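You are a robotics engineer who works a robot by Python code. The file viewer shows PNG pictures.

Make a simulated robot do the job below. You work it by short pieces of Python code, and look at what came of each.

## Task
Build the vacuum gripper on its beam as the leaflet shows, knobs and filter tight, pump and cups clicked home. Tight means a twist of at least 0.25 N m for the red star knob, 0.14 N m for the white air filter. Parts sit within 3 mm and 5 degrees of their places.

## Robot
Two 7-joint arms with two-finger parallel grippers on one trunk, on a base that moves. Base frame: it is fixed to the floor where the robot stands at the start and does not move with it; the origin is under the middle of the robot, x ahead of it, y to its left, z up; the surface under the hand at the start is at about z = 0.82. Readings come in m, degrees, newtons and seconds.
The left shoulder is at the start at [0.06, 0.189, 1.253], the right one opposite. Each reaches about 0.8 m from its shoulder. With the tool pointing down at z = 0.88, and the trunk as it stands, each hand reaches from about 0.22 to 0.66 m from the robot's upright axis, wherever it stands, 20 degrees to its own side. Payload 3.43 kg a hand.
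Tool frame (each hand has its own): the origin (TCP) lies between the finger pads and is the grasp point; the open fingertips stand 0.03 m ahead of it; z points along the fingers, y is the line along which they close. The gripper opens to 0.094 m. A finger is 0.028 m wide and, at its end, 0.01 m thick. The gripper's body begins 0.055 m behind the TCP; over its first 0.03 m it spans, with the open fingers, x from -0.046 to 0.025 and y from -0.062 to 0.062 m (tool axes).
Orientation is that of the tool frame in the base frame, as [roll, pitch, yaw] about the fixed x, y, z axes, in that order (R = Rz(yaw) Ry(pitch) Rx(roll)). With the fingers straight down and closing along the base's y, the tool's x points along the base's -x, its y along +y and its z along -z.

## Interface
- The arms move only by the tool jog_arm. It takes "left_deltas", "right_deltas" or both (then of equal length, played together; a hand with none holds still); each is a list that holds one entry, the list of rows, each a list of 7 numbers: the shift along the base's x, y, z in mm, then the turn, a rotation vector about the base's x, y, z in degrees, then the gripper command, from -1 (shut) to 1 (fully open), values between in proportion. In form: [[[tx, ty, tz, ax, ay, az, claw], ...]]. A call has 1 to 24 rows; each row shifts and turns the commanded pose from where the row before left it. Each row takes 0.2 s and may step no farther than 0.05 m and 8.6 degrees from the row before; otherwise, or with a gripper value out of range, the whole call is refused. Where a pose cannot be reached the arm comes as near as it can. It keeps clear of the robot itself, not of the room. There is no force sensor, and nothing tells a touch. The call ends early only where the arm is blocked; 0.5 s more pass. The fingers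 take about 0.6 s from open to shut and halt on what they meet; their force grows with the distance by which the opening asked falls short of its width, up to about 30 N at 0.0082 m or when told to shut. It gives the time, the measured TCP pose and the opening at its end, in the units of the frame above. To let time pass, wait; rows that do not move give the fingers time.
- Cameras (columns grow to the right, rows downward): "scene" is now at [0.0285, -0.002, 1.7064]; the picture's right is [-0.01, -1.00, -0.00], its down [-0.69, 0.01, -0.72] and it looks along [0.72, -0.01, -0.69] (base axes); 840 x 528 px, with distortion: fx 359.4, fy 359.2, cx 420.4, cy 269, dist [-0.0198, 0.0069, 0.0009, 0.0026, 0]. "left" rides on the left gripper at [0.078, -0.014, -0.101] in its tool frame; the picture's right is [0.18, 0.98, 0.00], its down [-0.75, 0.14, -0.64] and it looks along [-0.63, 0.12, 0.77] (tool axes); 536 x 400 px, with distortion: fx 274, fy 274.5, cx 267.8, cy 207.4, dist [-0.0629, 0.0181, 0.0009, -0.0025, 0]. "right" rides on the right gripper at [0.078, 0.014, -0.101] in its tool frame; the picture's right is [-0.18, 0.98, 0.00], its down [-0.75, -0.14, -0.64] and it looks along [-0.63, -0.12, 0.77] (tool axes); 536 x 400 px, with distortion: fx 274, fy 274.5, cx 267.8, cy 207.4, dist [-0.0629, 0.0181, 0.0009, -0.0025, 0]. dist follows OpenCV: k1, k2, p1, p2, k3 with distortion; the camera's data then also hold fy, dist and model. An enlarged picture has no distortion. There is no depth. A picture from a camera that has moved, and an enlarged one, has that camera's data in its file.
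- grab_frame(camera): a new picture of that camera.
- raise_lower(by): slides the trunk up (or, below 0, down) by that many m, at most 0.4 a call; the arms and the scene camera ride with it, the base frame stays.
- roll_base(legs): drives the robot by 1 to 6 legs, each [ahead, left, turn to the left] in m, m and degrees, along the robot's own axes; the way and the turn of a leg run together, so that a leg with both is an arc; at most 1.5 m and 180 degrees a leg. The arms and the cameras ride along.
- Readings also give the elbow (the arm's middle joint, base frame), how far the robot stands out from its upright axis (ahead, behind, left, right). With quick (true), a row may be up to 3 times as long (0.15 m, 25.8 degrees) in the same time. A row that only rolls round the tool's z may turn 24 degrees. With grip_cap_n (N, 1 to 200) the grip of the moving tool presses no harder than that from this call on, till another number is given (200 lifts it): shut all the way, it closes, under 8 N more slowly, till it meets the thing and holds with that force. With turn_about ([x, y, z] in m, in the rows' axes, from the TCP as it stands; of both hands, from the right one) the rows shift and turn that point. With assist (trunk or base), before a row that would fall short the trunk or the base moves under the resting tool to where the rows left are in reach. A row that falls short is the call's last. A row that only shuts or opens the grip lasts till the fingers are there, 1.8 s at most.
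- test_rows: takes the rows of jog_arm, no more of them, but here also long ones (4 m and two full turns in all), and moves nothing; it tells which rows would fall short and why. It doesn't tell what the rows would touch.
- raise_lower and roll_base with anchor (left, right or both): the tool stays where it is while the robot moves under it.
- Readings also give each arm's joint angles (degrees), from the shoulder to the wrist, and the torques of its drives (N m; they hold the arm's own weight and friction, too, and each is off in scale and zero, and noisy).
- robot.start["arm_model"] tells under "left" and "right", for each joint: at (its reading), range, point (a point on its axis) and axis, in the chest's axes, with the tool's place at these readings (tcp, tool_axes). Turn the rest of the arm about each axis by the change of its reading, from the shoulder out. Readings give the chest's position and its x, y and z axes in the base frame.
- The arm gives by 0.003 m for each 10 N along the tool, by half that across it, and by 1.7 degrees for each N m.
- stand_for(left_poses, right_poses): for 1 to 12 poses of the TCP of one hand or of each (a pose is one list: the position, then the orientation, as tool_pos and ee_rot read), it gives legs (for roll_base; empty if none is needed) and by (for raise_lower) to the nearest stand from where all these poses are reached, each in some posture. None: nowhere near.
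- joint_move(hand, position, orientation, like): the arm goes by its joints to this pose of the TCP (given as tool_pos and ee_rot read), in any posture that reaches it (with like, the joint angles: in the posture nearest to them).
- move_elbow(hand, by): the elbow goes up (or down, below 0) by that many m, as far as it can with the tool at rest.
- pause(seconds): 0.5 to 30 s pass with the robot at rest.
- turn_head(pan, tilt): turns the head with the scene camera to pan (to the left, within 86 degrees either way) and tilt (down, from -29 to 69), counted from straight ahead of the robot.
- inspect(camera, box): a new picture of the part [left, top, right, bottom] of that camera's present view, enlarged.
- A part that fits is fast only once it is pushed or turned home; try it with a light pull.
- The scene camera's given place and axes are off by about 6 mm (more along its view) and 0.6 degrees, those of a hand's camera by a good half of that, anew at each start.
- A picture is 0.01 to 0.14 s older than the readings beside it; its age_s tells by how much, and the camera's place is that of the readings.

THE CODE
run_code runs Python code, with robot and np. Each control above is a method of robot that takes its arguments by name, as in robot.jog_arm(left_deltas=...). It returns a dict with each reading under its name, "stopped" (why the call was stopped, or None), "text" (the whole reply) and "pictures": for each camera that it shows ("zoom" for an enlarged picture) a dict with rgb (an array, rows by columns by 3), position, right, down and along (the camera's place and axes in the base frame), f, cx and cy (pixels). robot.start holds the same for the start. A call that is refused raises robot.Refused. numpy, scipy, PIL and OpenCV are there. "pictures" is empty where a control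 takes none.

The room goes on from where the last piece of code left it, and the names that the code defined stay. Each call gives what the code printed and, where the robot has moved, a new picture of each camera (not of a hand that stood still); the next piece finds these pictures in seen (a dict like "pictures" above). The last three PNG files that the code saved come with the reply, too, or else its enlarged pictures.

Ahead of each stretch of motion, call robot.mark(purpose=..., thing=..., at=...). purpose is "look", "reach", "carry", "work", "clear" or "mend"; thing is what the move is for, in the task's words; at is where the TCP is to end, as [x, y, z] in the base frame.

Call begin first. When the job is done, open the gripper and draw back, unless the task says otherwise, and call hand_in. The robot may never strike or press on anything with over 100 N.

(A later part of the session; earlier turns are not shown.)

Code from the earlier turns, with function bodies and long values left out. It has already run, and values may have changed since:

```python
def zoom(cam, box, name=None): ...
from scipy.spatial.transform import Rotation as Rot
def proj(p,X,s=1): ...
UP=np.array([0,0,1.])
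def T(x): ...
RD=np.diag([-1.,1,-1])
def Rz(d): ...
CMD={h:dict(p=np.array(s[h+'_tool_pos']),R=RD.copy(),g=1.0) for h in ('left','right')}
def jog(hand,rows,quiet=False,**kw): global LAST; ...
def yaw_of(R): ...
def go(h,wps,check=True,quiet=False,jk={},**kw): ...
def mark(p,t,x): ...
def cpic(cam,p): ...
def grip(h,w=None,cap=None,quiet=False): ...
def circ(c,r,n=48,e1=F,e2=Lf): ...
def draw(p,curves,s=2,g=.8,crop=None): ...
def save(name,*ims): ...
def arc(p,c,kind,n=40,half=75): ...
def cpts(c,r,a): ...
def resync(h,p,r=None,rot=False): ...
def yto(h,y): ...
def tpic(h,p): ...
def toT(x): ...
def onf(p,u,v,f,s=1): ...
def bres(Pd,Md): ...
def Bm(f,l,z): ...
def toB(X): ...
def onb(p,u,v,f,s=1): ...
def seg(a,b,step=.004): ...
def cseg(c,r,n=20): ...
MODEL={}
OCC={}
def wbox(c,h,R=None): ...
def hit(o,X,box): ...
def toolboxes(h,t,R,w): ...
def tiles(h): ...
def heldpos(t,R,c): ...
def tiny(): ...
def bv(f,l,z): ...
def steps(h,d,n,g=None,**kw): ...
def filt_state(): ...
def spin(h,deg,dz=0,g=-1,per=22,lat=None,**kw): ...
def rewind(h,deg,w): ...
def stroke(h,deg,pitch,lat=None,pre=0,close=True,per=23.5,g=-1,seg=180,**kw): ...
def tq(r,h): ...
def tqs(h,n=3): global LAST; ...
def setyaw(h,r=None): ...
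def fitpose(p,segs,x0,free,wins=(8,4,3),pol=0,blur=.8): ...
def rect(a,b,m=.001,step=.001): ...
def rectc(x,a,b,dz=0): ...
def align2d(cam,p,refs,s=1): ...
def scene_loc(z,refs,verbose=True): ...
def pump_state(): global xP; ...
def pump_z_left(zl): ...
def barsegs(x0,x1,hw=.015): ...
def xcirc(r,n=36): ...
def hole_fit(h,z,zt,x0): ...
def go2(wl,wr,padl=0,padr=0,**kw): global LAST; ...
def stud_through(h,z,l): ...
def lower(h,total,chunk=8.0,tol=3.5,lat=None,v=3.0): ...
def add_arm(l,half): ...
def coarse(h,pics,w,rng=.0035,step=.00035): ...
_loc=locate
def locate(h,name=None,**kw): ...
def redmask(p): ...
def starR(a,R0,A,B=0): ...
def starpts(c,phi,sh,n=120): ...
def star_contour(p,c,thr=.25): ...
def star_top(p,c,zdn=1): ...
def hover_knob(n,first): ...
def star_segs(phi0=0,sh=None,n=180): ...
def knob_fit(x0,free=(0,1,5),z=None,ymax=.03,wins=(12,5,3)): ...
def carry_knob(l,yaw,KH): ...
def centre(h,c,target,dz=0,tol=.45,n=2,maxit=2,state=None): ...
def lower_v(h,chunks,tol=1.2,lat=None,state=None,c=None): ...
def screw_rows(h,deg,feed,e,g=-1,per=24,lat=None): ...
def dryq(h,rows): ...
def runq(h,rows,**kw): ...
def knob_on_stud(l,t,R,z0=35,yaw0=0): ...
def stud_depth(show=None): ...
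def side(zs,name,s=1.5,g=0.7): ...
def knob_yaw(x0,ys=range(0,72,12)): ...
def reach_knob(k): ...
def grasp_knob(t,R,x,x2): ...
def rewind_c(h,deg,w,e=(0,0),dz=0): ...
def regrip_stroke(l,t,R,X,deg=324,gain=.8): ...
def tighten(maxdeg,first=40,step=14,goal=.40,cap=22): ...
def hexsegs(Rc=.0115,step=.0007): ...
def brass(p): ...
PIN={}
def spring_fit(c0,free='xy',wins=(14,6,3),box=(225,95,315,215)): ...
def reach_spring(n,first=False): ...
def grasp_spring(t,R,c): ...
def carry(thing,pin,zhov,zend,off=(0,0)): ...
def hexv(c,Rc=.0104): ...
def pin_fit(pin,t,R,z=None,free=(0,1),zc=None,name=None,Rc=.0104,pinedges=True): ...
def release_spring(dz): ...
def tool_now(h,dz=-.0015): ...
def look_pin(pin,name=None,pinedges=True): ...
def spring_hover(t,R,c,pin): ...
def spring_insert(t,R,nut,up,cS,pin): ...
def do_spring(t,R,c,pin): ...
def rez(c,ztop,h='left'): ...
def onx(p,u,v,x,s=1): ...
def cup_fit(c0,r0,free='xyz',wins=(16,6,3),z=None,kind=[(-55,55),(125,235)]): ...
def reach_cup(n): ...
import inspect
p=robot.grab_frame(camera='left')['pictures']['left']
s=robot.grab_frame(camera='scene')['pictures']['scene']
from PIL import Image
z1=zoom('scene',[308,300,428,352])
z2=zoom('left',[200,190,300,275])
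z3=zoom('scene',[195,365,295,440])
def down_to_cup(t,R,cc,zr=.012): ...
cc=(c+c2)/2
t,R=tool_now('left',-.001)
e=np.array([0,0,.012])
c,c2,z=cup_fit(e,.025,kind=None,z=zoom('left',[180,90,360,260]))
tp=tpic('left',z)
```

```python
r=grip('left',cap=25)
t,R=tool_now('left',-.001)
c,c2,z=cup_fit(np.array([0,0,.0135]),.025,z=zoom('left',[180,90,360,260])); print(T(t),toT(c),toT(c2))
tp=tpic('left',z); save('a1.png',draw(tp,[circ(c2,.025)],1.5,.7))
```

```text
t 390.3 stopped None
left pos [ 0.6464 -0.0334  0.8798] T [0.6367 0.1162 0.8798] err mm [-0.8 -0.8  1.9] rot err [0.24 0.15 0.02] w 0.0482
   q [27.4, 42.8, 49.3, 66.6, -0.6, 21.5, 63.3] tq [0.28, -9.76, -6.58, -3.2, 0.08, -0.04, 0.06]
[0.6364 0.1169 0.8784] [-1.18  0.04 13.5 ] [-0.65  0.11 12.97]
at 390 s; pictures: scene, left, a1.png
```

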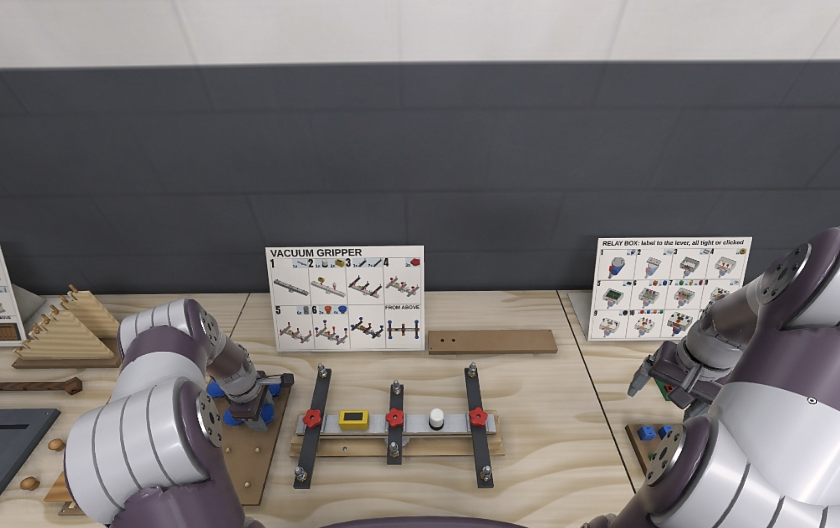

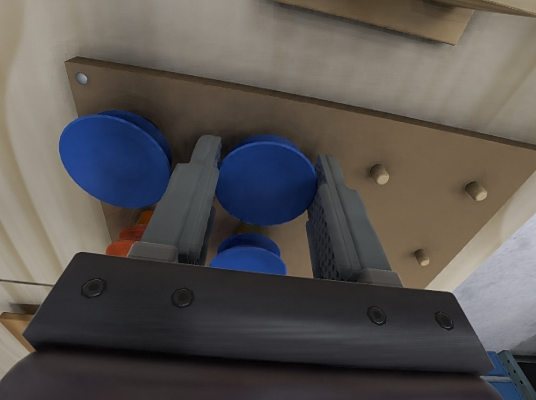

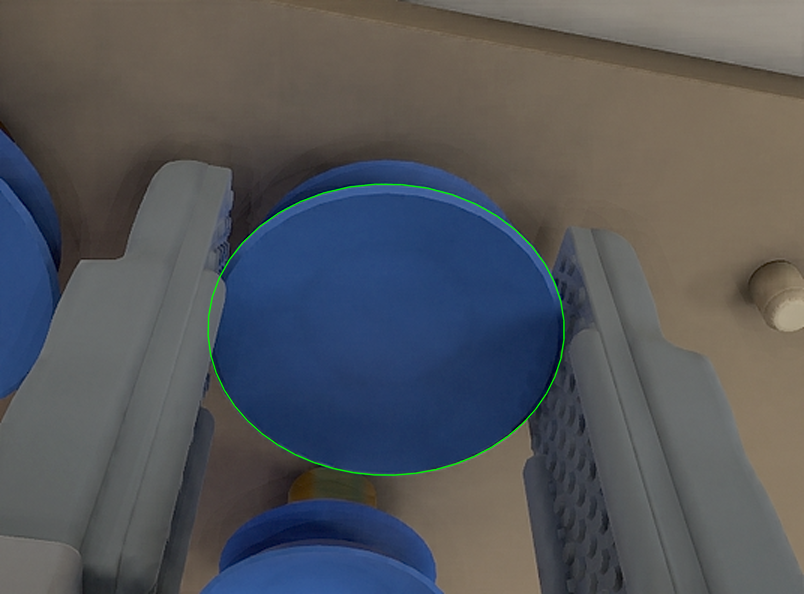

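```python
ZREF={'cB4':z}; CH=c2.copy()
r=carry('blue cup','Rf',117,95,off=CH[:2])
c,c2,z=cup_fit(CH,.025,z=zoom('left',[180,90,360,260])); print('held',toT(c2))
t,R,nut,up=look_pin('Rf',name='a2.png',pinedges=False); print(toB(t),toT(nut),up)
tp=tpic('left',z); save('a1.png',draw(tp,[circ(c2,.025),circ(nut,.0104)],1.5,.7))
def scene_at(X,s=30,name='a3.png',g=.8):
    p=robot.grab_frame(camera='scene')['pictures']['scene']; q=cpic('scene',p); u=proj(q,np.atleast_2d(X))[0]
    zz=zoom('scene',[int(u[0]-s*1.3),int(u[1]-s),int(u[0]+s*1.3),int(u[1]+s)]); 
    if name: Image.fromarray((255*(zz['rgb']/255.)**g).astype('uint8')).save(name)
    return zz
zs=scene_at(PIN['Rf']+UP*.055)
```

```text
t 394.2 stopped None
left pos [ 0.605  -0.5393  1.0127] T [ 0.7128 -0.3857  1.0127] err mm [-1.1 -5.1  2.9] rot err [0.   0.   0.02] w 0.0482
   q [-36.3, 55.0, 19.7, 51.4, 0.2, 53.8, 126.3] tq [0.42, -12.68, -8.43, -5.38, 0.13, -0.13, 0.02]
held [-0.68  0.12 13.09]
nut in tool [-2.95 -0.15 98.47] med 0.06 49 score 0.98
nut in tool [-2.62 -0.21 97.52] med 0.07 49 score 0.98
[ 112.95 -182.77  117.47] [-2.83 -0.17 98.14] [ 0.0005  0.0028 -1.    ]
at 394 s; pictures: scene, left, a2.png, a1.png, a3.png
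```

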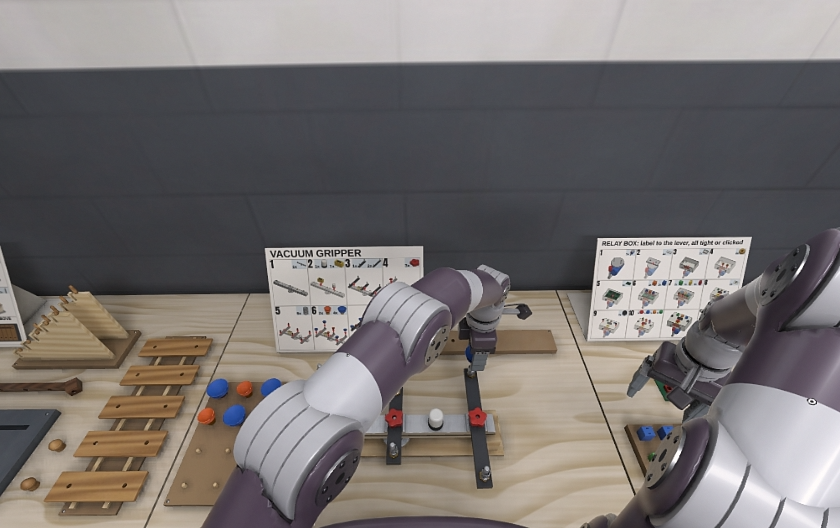

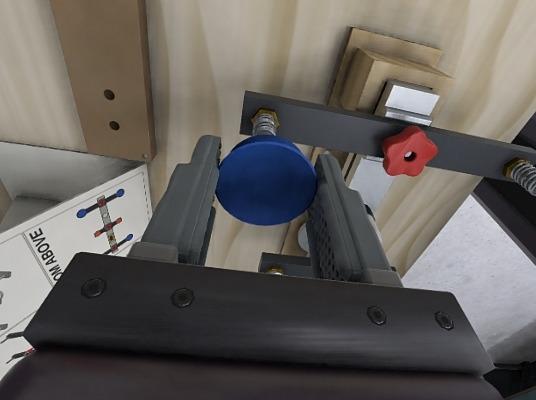

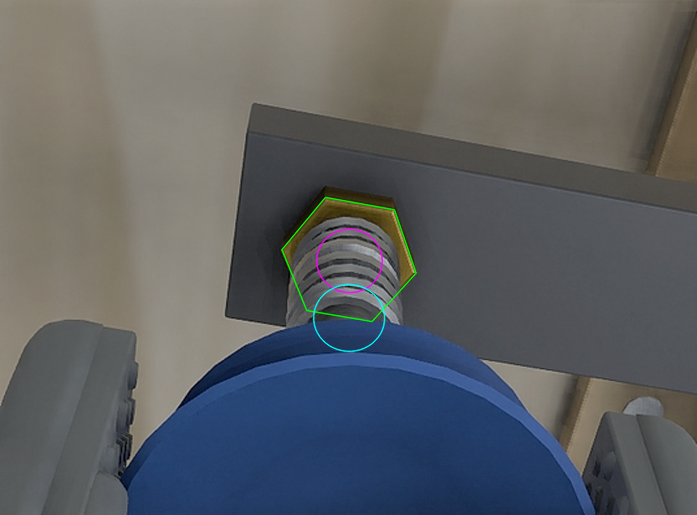

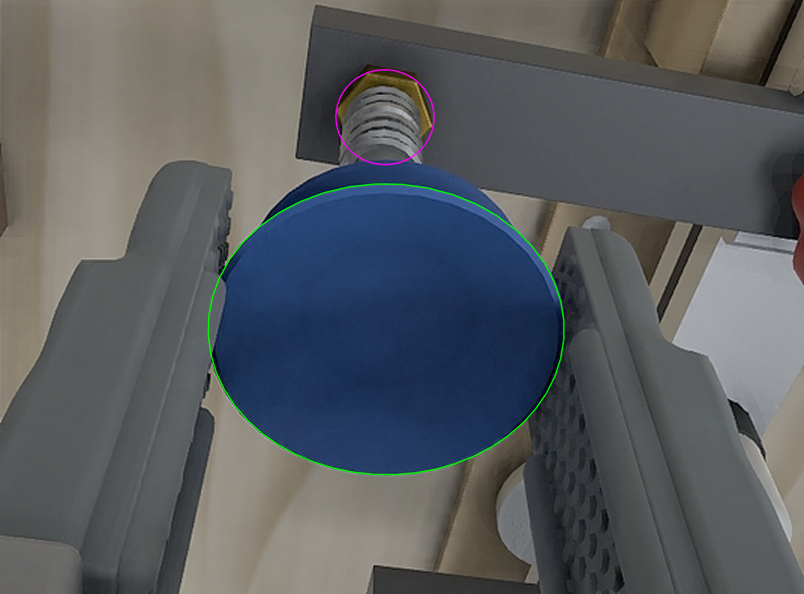

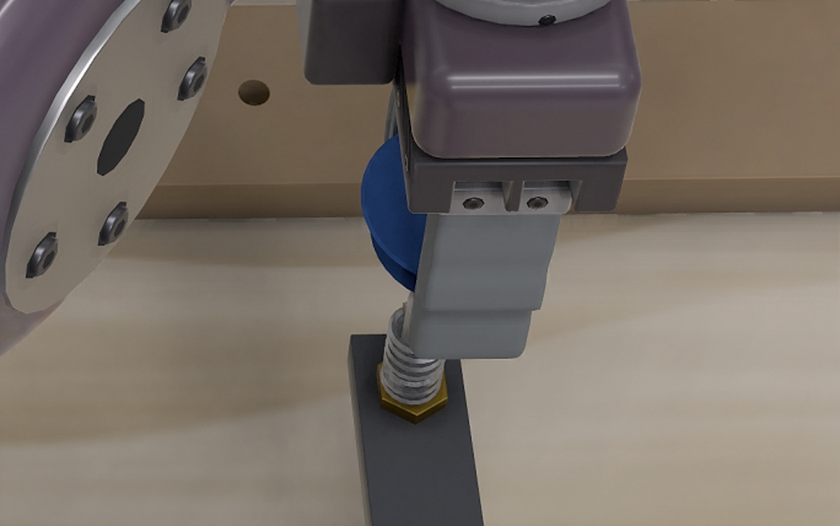

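```python
def cup_state(pin,r0=.025,name=None):
    global CH
    import io,contextlib
    with contextlib.redirect_stdout(io.StringIO()):
        c,c2,z=cup_fit(CH,r0,z=zoom('left',[180,90,360,260]))
        t,R,nut,up=look_pin(pin,pinedges=False,name='a2.png' if name else None)
    CH=c2; h=nut[2]-c2[2]; d=nut+up*h-c2
    print('held',toT(c2),'nut',toT(nut),'pin-cup',toT(d)[:2],'rim over nut',round(1e3*h,1),'TCP B',toB(t))
    if name: save(name,draw(tpic('left',z),[circ(c2,r0),circ(nut,.0104)],1.5,.7))
    return t,R,d,h,z
d=nut+up*(nut[2]-c2[2])-c2; d[2]=0
r=steps('left',1e3*(R@d)+np.array([0,0,-4.]),2)
t,R,d,h,z=cup_state('Rf',name='a1.png')
```

```text
t 394.9 stopped None
left pos [ 0.6066 -0.5353  1.0075] T [ 0.7135 -0.3814  1.0075] err mm [-0.1 -3.1  1.7] rot err [0.02 0.1  0.02] w 0.0482
   q [-36.0, 55.2, 20.0, 51.5, 0.2, 53.3, 126.0] tq [0.05, -12.44, -8.5, -5.43, 0.08, -0.13, 0.07]
held [-0.68  0.12 13.08] nut [-0.65  0.67 94.37] pin-cup [0.01 0.79] rim over nut 81.3 TCP B [ 113.77 -178.82  114.18]
at 395 s; pictures: scene, left, a2.png, a1.png
```

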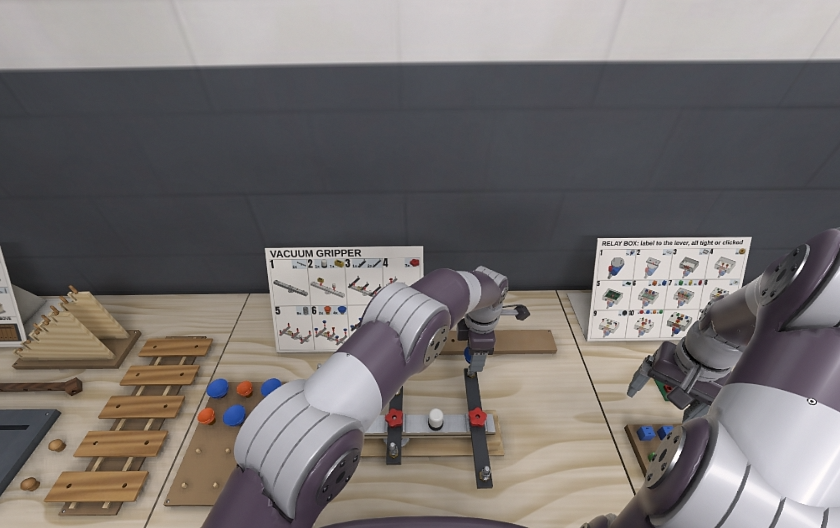

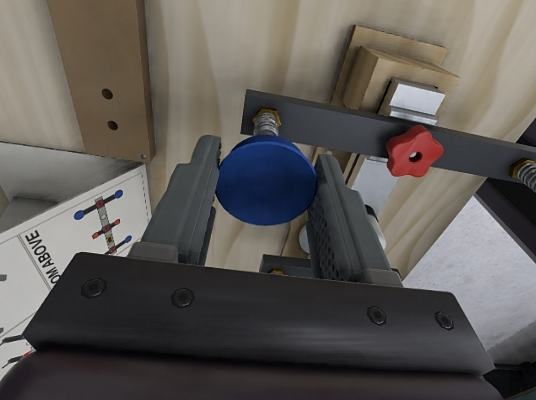

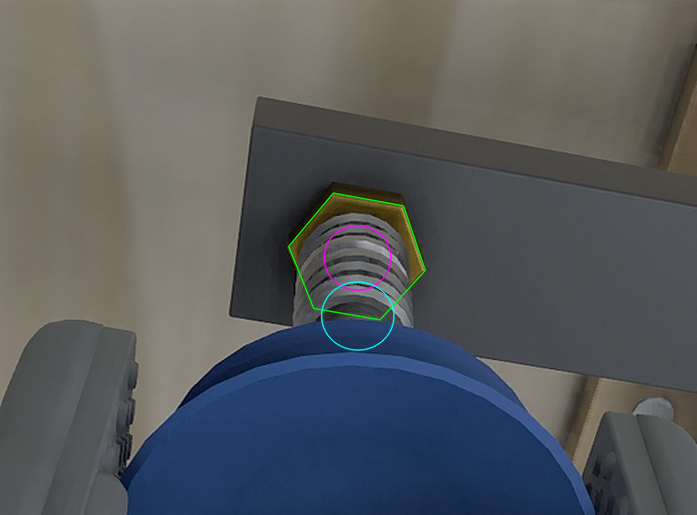

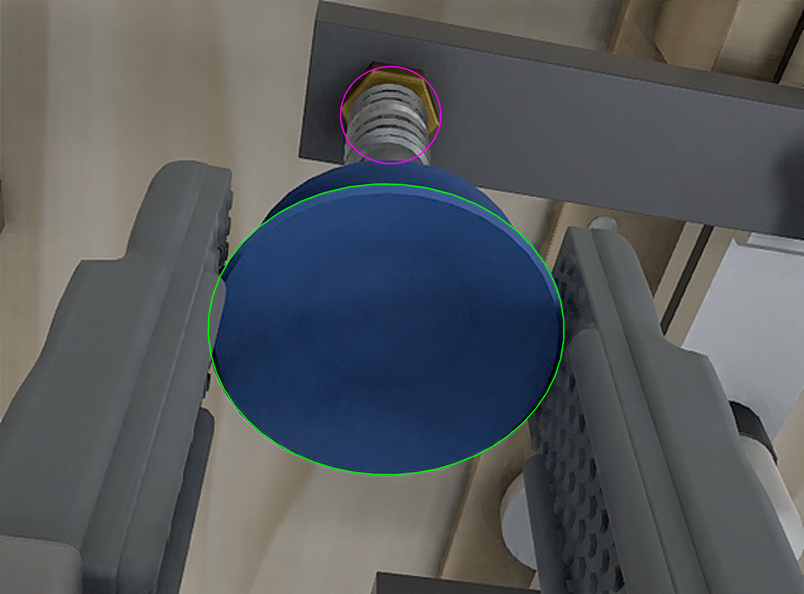

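```python
lat=1e3*(R@np.r_[d[:2],0])*.8
r=jog('left',[list(lat+np.array([0,0,-2.]))+[0,0,0,-1],[0,0,-3,0,0,0,-1],[0,0,-3,0,0,0,-1]])
t,R,d,h,z=cup_state('Rf',name='a1.png')
```

```text
t 395.7 stopped None
left pos [ 0.6057 -0.5348  1.001 ] T [ 0.7125 -0.3811  1.001 ] err mm [-0.3 -2.8  3.2] rot err [ 0.1  -0.02  0.02] w 0.0482
   q [-36.1, 55.9, 20.2, 51.3, 0.0, 52.6, 126.2] tq [-0.29, -11.06, -8.03, -5.29, 0.27, -0.3, 0.06]
held [-0.46  0.07 12.73] nut [ 0.06 -0.6  87.39] pin-cup [ 0.32 -0.7 ] rim over nut 74.7 TCP B [ 112.44 -179.47  107.23]
at 396 s; pictures: scene, left, a2.png, a1.png
```

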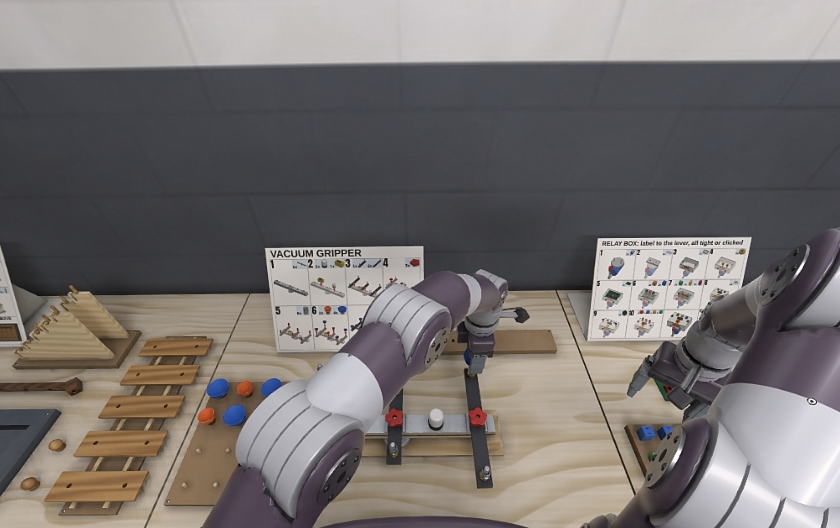

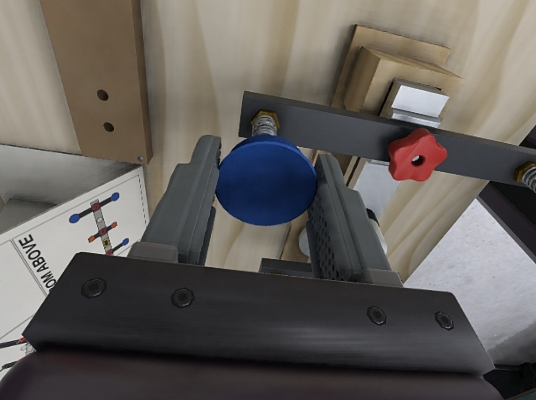

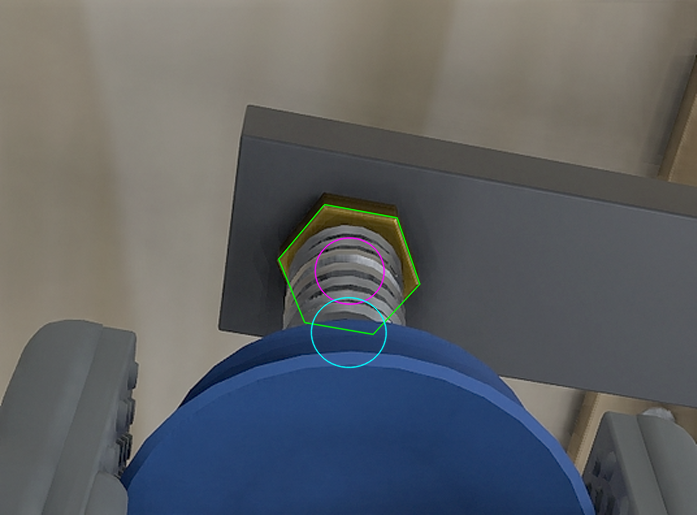

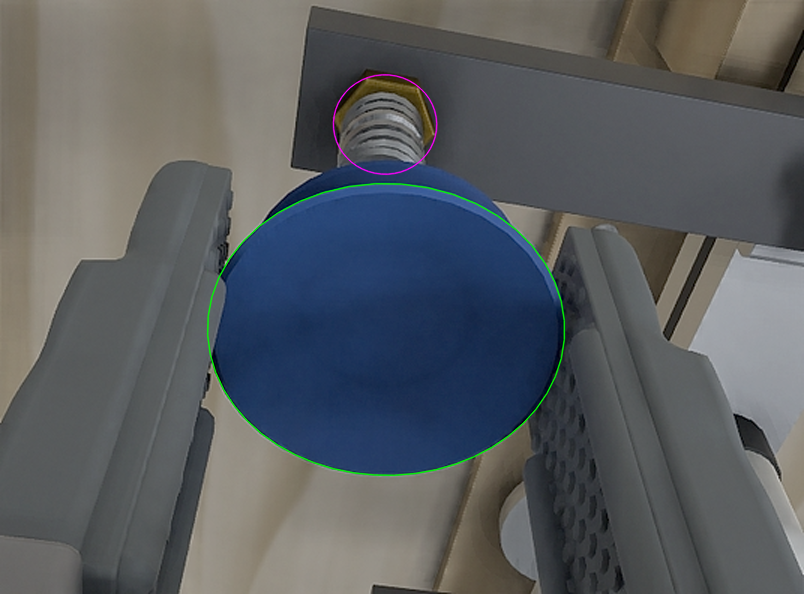

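```python
mark('work','blue cup',PIN['Rf']+UP*.075)
lat=1e3*(R@np.r_[d[:2],0])*.6
r=jog('left',[list(lat+np.array([0,0,-2.]))+[0,0,0,-1],[0,0,-3,0,0,0,-1]])
t,R,d,h,z=cup_state('Rf',name='a1.png')
```

```text
t 396.4 stopped None
left pos [ 0.6059 -0.5347  0.9953] T [ 0.7127 -0.381   0.9953] err mm [-0.5 -2.4  2.5] rot err [ 0.1  -0.02  0.02] w 0.0482
   q [-36.0, 56.5, 20.3, 51.0, 0.2, 52.1, 126.0] tq [0.43, -11.96, -8.62, -5.76, 0.18, -0.25, 0.0]
held [-0.02  0.01 12.02] nut [-0.2  -0.2  82.05] pin-cup [-0.3   0.01] rim over nut 70.0 TCP B [ 112.79 -179.63  101.86]
at 396 s; pictures: scene, left, a2.png, a1.png
```

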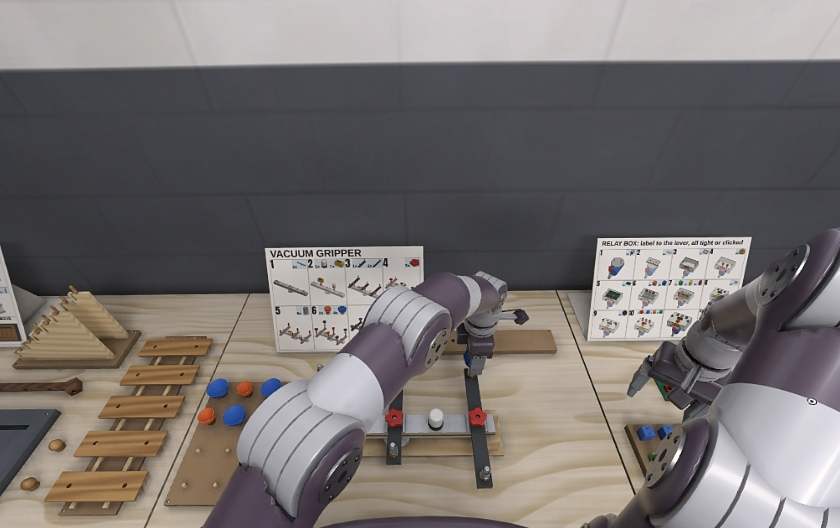

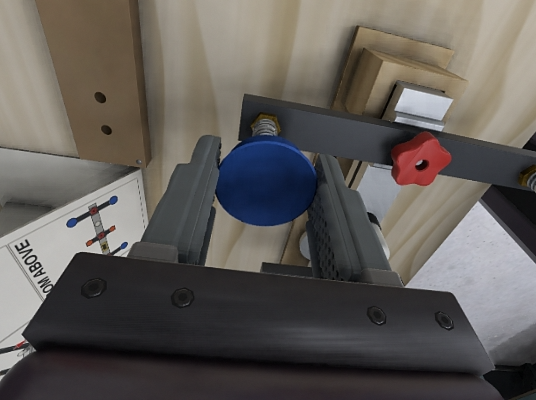

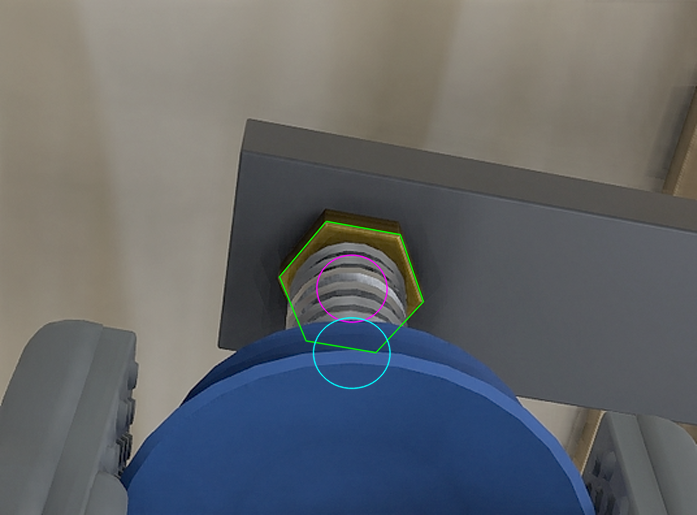

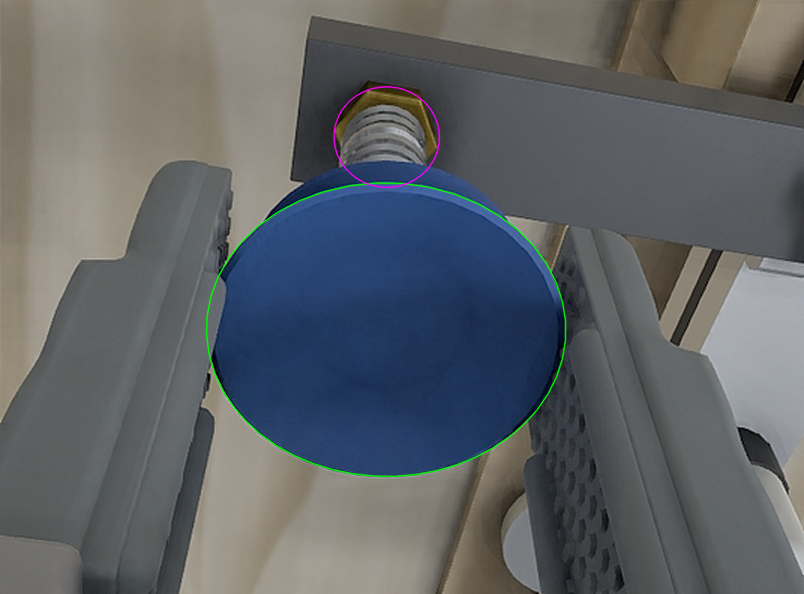

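```python
r=steps('left',[0,0,-9.],3)
t,R,d,h,z=cup_state('Rf',name='a1.png')
```

```text
t 397.3 stopped None
left pos [ 0.6055 -0.5359  0.9898] T [ 0.7125 -0.3822  0.9898] err mm [-0.9 -3.6  6. ] rot err [-0.13  0.34 -0.08] w 0.0482
   q [-35.9, 57.7, 20.1, 50.3, 0.5, 51.9, 125.7] tq [-0.23, -9.95, -6.6, -3.97, 0.22, -0.23, 0.02]
held [-0.35  0.06 12.55] nut [ 0.4  -0.24 75.71] pin-cup [ 0.92 -0.05] rim over nut 63.2 TCP B [ 112.64 -179.81   95.14]
at 397 s; pictures: scene, left, a2.png, a1.png
```

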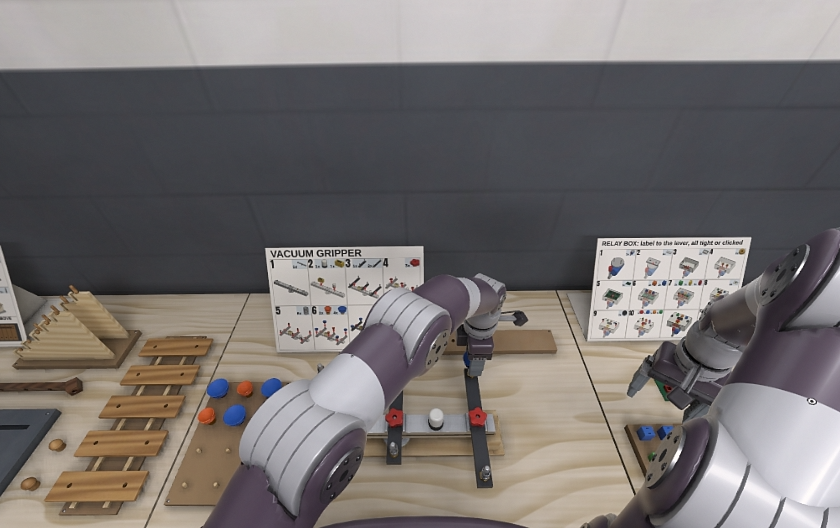

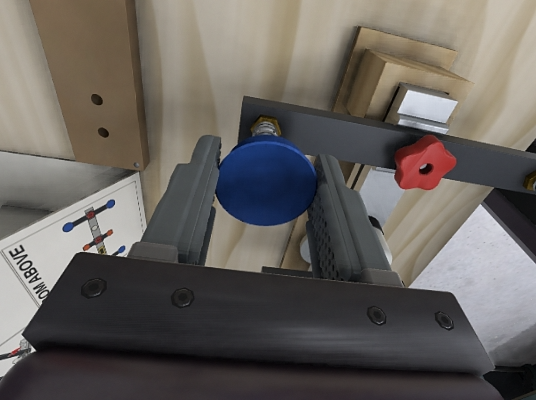

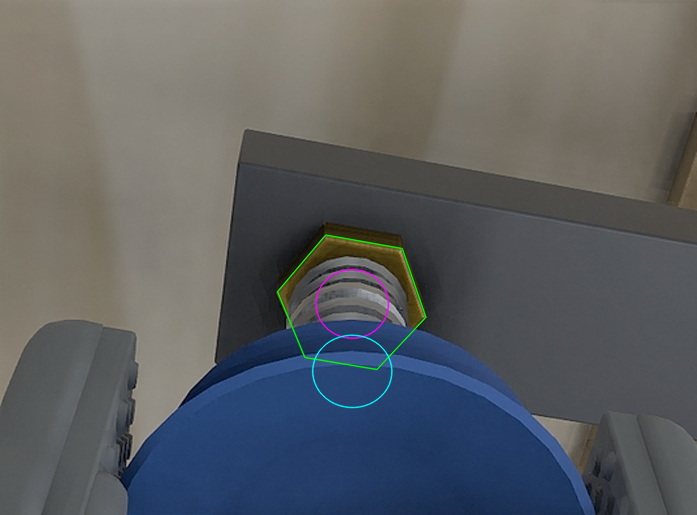

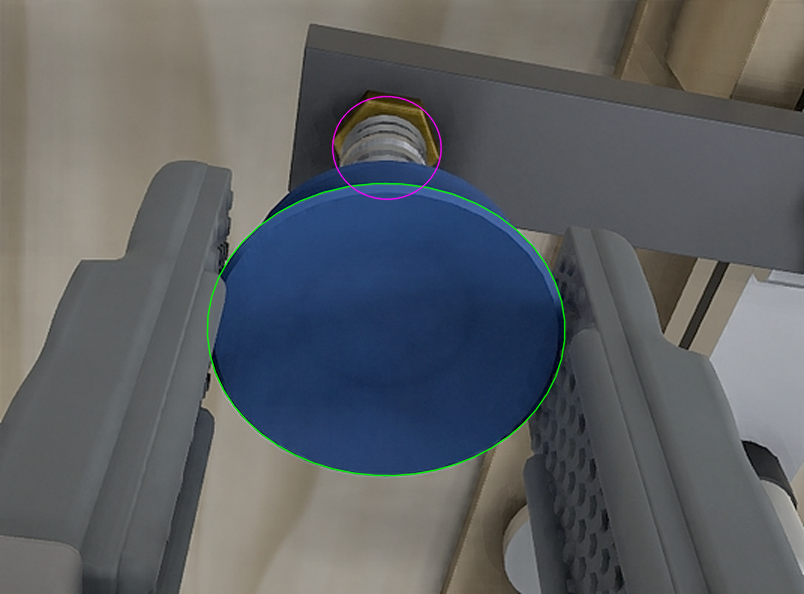

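```python
r=steps('left',[0,0,-5.],2)
t,R,d,h,z=cup_state('Rf',name='a1.png')
```

```text
t 397.9 stopped None
left pos [ 0.609  -0.535   0.9861] T [ 0.7157 -0.3806  0.9861] err mm [ 2.6 -2.7  7.3] rot err [-0.05  0.22  0.02] w 0.0483
   q [-35.8, 58.9, 19.6, 49.3, 0.4, 52.4, 125.8] tq [-2.15, -7.84, -4.35, -2.26, 0.65, -0.35, 0.01]
held [-0.39 -0.05 11.96] nut [ 1.03  0.97 73.65] pin-cup [1.48 1.43] rim over nut 61.7 TCP B [ 114.73 -179.47   92.28]
at 398 s; pictures: scene, left, a2.png, a1.png
```

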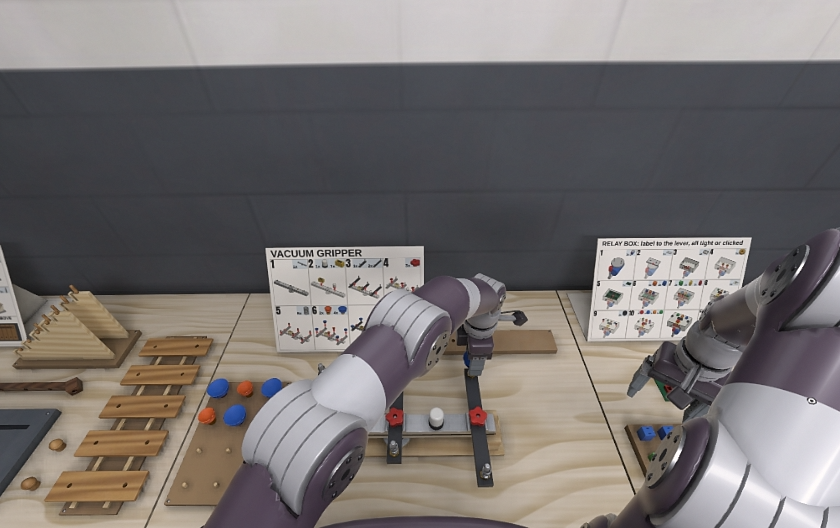

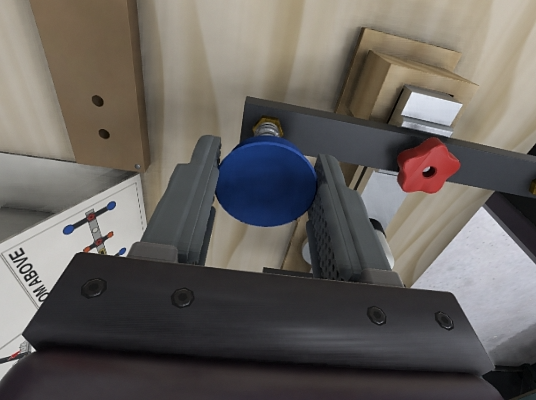

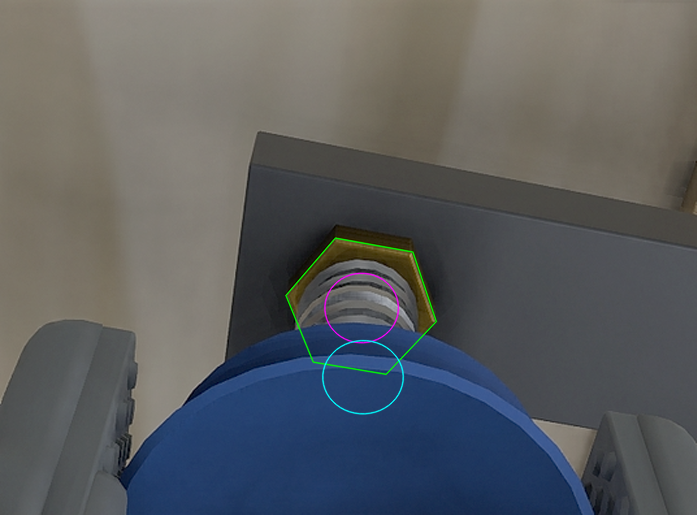

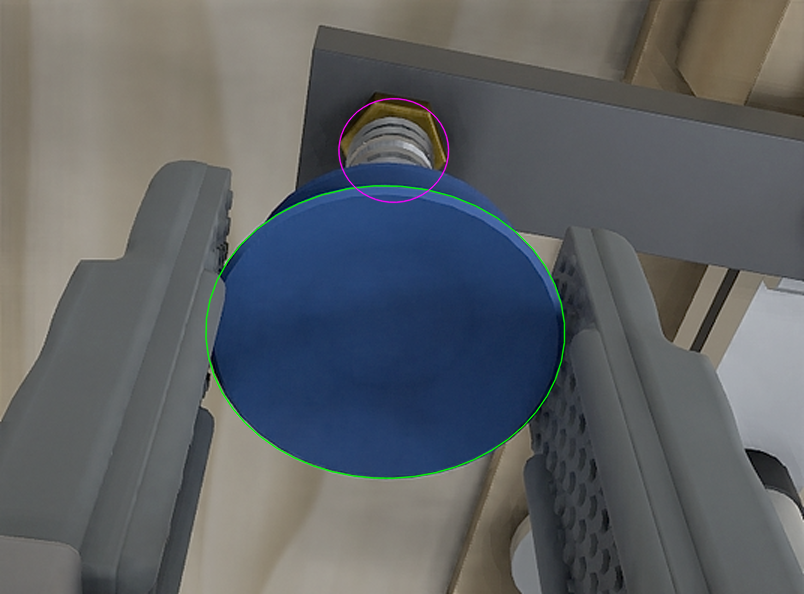

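```python
zs=zoom('scene',[370,345,520,495]); q=cpic('scene',zs)
cur=[circ(PIN[n],.0104) for n in ['Rn','Mn','Rf']]+[circ(PIN[n]+UP*.0425,.005) for n in ['Rn','Mn']]
save('a1.png',draw(q,cur,1.6,.8))
z2=zoom('left',[300,20,536,260]); Image.fromarray((255*(z2['rgb']/255.)**.7).astype('uint8')).resize((z2['rgb'].shape[1]*2,z2['rgb'].shape[0]*2)).save('a2.png')
z3=zoom('scene',[440,385,520,450]); Image.fromarray((255*(z3['rgb']/255.)**.8).astype('uint8')).save('a3.png')
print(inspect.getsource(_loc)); print(MODEL if len(str(MODEL))<3000 else 'long'); print(OCC)
```

```text
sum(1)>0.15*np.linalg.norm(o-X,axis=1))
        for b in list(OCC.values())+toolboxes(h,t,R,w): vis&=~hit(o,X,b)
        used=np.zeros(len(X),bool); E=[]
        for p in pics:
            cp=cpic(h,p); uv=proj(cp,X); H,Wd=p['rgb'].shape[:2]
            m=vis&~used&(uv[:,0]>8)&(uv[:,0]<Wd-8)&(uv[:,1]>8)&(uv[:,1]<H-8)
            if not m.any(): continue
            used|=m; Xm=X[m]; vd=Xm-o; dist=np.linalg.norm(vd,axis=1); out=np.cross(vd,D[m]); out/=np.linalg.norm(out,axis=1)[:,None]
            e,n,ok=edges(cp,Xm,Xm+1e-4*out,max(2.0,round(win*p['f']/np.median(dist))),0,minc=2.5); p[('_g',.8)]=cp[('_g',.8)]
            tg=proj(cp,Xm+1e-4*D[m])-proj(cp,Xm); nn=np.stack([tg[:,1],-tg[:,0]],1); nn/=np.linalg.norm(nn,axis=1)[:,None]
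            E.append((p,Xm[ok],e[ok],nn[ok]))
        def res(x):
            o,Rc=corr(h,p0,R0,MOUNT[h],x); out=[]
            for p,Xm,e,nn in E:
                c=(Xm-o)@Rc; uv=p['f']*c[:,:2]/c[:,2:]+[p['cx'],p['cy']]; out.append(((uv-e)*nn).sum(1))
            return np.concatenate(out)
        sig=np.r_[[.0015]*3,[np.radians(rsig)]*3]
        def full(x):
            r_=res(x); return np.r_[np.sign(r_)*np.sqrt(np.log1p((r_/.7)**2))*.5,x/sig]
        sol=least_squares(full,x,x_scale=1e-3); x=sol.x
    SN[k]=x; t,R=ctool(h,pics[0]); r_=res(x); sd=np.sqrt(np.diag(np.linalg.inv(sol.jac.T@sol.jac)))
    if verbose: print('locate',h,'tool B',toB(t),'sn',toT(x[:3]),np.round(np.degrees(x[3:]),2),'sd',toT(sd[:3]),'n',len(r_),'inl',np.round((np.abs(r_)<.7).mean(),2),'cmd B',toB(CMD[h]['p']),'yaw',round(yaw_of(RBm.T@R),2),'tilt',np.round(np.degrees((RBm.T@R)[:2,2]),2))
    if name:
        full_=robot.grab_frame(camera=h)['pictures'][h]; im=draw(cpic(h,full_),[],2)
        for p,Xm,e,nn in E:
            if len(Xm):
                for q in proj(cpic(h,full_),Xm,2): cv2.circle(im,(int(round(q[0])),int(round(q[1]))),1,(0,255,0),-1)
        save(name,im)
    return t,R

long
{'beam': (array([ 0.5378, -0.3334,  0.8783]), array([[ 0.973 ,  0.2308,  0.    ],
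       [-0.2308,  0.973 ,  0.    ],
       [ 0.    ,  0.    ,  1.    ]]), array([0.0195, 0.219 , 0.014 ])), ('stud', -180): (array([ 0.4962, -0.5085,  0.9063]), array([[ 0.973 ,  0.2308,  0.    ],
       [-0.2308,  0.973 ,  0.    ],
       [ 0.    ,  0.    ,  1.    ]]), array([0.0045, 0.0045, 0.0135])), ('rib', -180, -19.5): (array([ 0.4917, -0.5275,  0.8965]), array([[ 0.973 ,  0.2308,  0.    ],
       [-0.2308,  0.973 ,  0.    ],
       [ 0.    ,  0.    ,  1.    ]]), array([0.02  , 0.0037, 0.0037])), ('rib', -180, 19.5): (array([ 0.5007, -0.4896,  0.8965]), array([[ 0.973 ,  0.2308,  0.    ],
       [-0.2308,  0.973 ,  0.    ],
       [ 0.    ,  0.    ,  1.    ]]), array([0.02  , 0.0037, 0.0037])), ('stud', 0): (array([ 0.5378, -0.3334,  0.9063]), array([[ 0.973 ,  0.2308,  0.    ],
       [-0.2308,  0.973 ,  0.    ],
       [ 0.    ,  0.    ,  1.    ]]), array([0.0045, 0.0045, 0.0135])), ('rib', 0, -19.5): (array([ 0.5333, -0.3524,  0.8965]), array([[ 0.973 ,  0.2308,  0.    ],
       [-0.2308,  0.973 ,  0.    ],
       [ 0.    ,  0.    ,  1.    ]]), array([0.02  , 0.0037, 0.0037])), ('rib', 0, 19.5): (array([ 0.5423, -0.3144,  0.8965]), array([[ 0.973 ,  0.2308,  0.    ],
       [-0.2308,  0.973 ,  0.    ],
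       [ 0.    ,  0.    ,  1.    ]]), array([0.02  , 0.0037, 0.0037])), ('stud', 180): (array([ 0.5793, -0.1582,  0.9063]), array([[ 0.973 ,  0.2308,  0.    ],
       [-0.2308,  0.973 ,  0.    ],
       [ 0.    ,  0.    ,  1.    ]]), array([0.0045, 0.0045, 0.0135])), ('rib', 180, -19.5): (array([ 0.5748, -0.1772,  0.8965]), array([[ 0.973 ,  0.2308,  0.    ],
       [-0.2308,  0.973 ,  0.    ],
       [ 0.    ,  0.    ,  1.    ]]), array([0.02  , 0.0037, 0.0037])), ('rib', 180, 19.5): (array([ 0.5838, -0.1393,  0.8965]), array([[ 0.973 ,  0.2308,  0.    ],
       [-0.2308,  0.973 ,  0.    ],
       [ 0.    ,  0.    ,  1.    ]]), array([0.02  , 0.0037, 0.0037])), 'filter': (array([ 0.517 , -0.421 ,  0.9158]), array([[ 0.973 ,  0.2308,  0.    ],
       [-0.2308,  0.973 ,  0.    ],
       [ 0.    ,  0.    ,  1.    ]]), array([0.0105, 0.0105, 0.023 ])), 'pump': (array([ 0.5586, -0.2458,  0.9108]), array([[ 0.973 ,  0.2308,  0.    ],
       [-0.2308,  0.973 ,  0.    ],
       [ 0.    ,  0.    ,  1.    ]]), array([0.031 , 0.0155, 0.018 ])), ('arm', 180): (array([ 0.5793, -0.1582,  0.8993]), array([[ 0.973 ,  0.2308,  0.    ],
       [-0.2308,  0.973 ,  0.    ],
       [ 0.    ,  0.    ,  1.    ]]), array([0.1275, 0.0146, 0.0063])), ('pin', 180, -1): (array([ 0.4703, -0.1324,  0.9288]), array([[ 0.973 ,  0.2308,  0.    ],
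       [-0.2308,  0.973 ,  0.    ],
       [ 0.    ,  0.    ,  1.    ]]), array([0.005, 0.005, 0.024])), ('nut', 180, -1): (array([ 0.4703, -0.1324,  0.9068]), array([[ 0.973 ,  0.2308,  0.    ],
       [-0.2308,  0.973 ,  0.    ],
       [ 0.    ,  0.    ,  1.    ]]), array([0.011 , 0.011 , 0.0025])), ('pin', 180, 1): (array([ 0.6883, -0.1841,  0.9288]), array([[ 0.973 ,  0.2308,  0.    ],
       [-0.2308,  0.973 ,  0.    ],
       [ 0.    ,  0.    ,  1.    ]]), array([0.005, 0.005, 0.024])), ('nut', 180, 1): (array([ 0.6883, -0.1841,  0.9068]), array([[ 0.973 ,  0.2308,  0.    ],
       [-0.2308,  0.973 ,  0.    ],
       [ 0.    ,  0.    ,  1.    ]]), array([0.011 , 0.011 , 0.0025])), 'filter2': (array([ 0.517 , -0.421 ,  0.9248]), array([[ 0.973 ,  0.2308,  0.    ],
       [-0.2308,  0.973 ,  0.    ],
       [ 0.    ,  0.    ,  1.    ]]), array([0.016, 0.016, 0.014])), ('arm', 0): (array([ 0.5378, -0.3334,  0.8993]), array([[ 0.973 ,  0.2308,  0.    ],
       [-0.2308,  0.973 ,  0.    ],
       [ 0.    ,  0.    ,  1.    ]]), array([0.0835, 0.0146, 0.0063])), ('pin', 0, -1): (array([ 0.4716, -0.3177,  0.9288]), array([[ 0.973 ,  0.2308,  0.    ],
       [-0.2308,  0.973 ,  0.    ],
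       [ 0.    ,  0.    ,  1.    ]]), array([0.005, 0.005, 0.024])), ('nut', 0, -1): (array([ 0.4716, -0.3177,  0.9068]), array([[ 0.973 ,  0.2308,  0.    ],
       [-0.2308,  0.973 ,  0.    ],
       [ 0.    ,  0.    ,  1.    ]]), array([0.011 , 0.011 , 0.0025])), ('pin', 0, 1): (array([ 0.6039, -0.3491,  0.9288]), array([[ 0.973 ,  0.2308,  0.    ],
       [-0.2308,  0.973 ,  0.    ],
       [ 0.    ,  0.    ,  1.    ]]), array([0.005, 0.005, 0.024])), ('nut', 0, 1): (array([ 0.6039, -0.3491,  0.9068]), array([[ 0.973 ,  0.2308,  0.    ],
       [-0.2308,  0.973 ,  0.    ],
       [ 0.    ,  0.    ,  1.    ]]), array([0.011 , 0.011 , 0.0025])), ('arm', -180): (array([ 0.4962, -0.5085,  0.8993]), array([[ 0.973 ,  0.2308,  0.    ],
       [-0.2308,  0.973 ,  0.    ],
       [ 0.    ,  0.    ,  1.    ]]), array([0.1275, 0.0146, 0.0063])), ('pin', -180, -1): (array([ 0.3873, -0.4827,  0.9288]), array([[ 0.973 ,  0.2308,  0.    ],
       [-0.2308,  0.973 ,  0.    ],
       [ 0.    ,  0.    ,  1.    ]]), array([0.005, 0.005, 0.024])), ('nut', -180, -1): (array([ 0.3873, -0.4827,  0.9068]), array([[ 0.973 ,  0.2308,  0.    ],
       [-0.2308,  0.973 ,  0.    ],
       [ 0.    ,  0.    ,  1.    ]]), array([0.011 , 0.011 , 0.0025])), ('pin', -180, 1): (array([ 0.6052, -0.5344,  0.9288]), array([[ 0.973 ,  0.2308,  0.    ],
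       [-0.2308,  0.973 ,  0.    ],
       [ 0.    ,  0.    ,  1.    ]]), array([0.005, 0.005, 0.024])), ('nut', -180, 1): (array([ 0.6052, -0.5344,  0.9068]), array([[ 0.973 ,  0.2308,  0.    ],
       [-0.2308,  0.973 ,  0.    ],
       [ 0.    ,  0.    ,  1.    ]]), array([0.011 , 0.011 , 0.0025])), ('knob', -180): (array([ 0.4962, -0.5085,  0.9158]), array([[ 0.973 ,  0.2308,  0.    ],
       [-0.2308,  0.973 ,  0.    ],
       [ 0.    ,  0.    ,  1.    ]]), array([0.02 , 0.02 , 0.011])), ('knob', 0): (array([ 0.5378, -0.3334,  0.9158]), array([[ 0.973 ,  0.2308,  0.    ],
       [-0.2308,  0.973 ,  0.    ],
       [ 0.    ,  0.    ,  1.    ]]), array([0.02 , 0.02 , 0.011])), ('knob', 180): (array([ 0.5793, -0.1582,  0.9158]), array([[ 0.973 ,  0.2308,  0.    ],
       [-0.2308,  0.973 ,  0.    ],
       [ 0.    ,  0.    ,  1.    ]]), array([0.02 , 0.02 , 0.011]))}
at 398 s; pictures: a1.png, a2.png, a3.png
```

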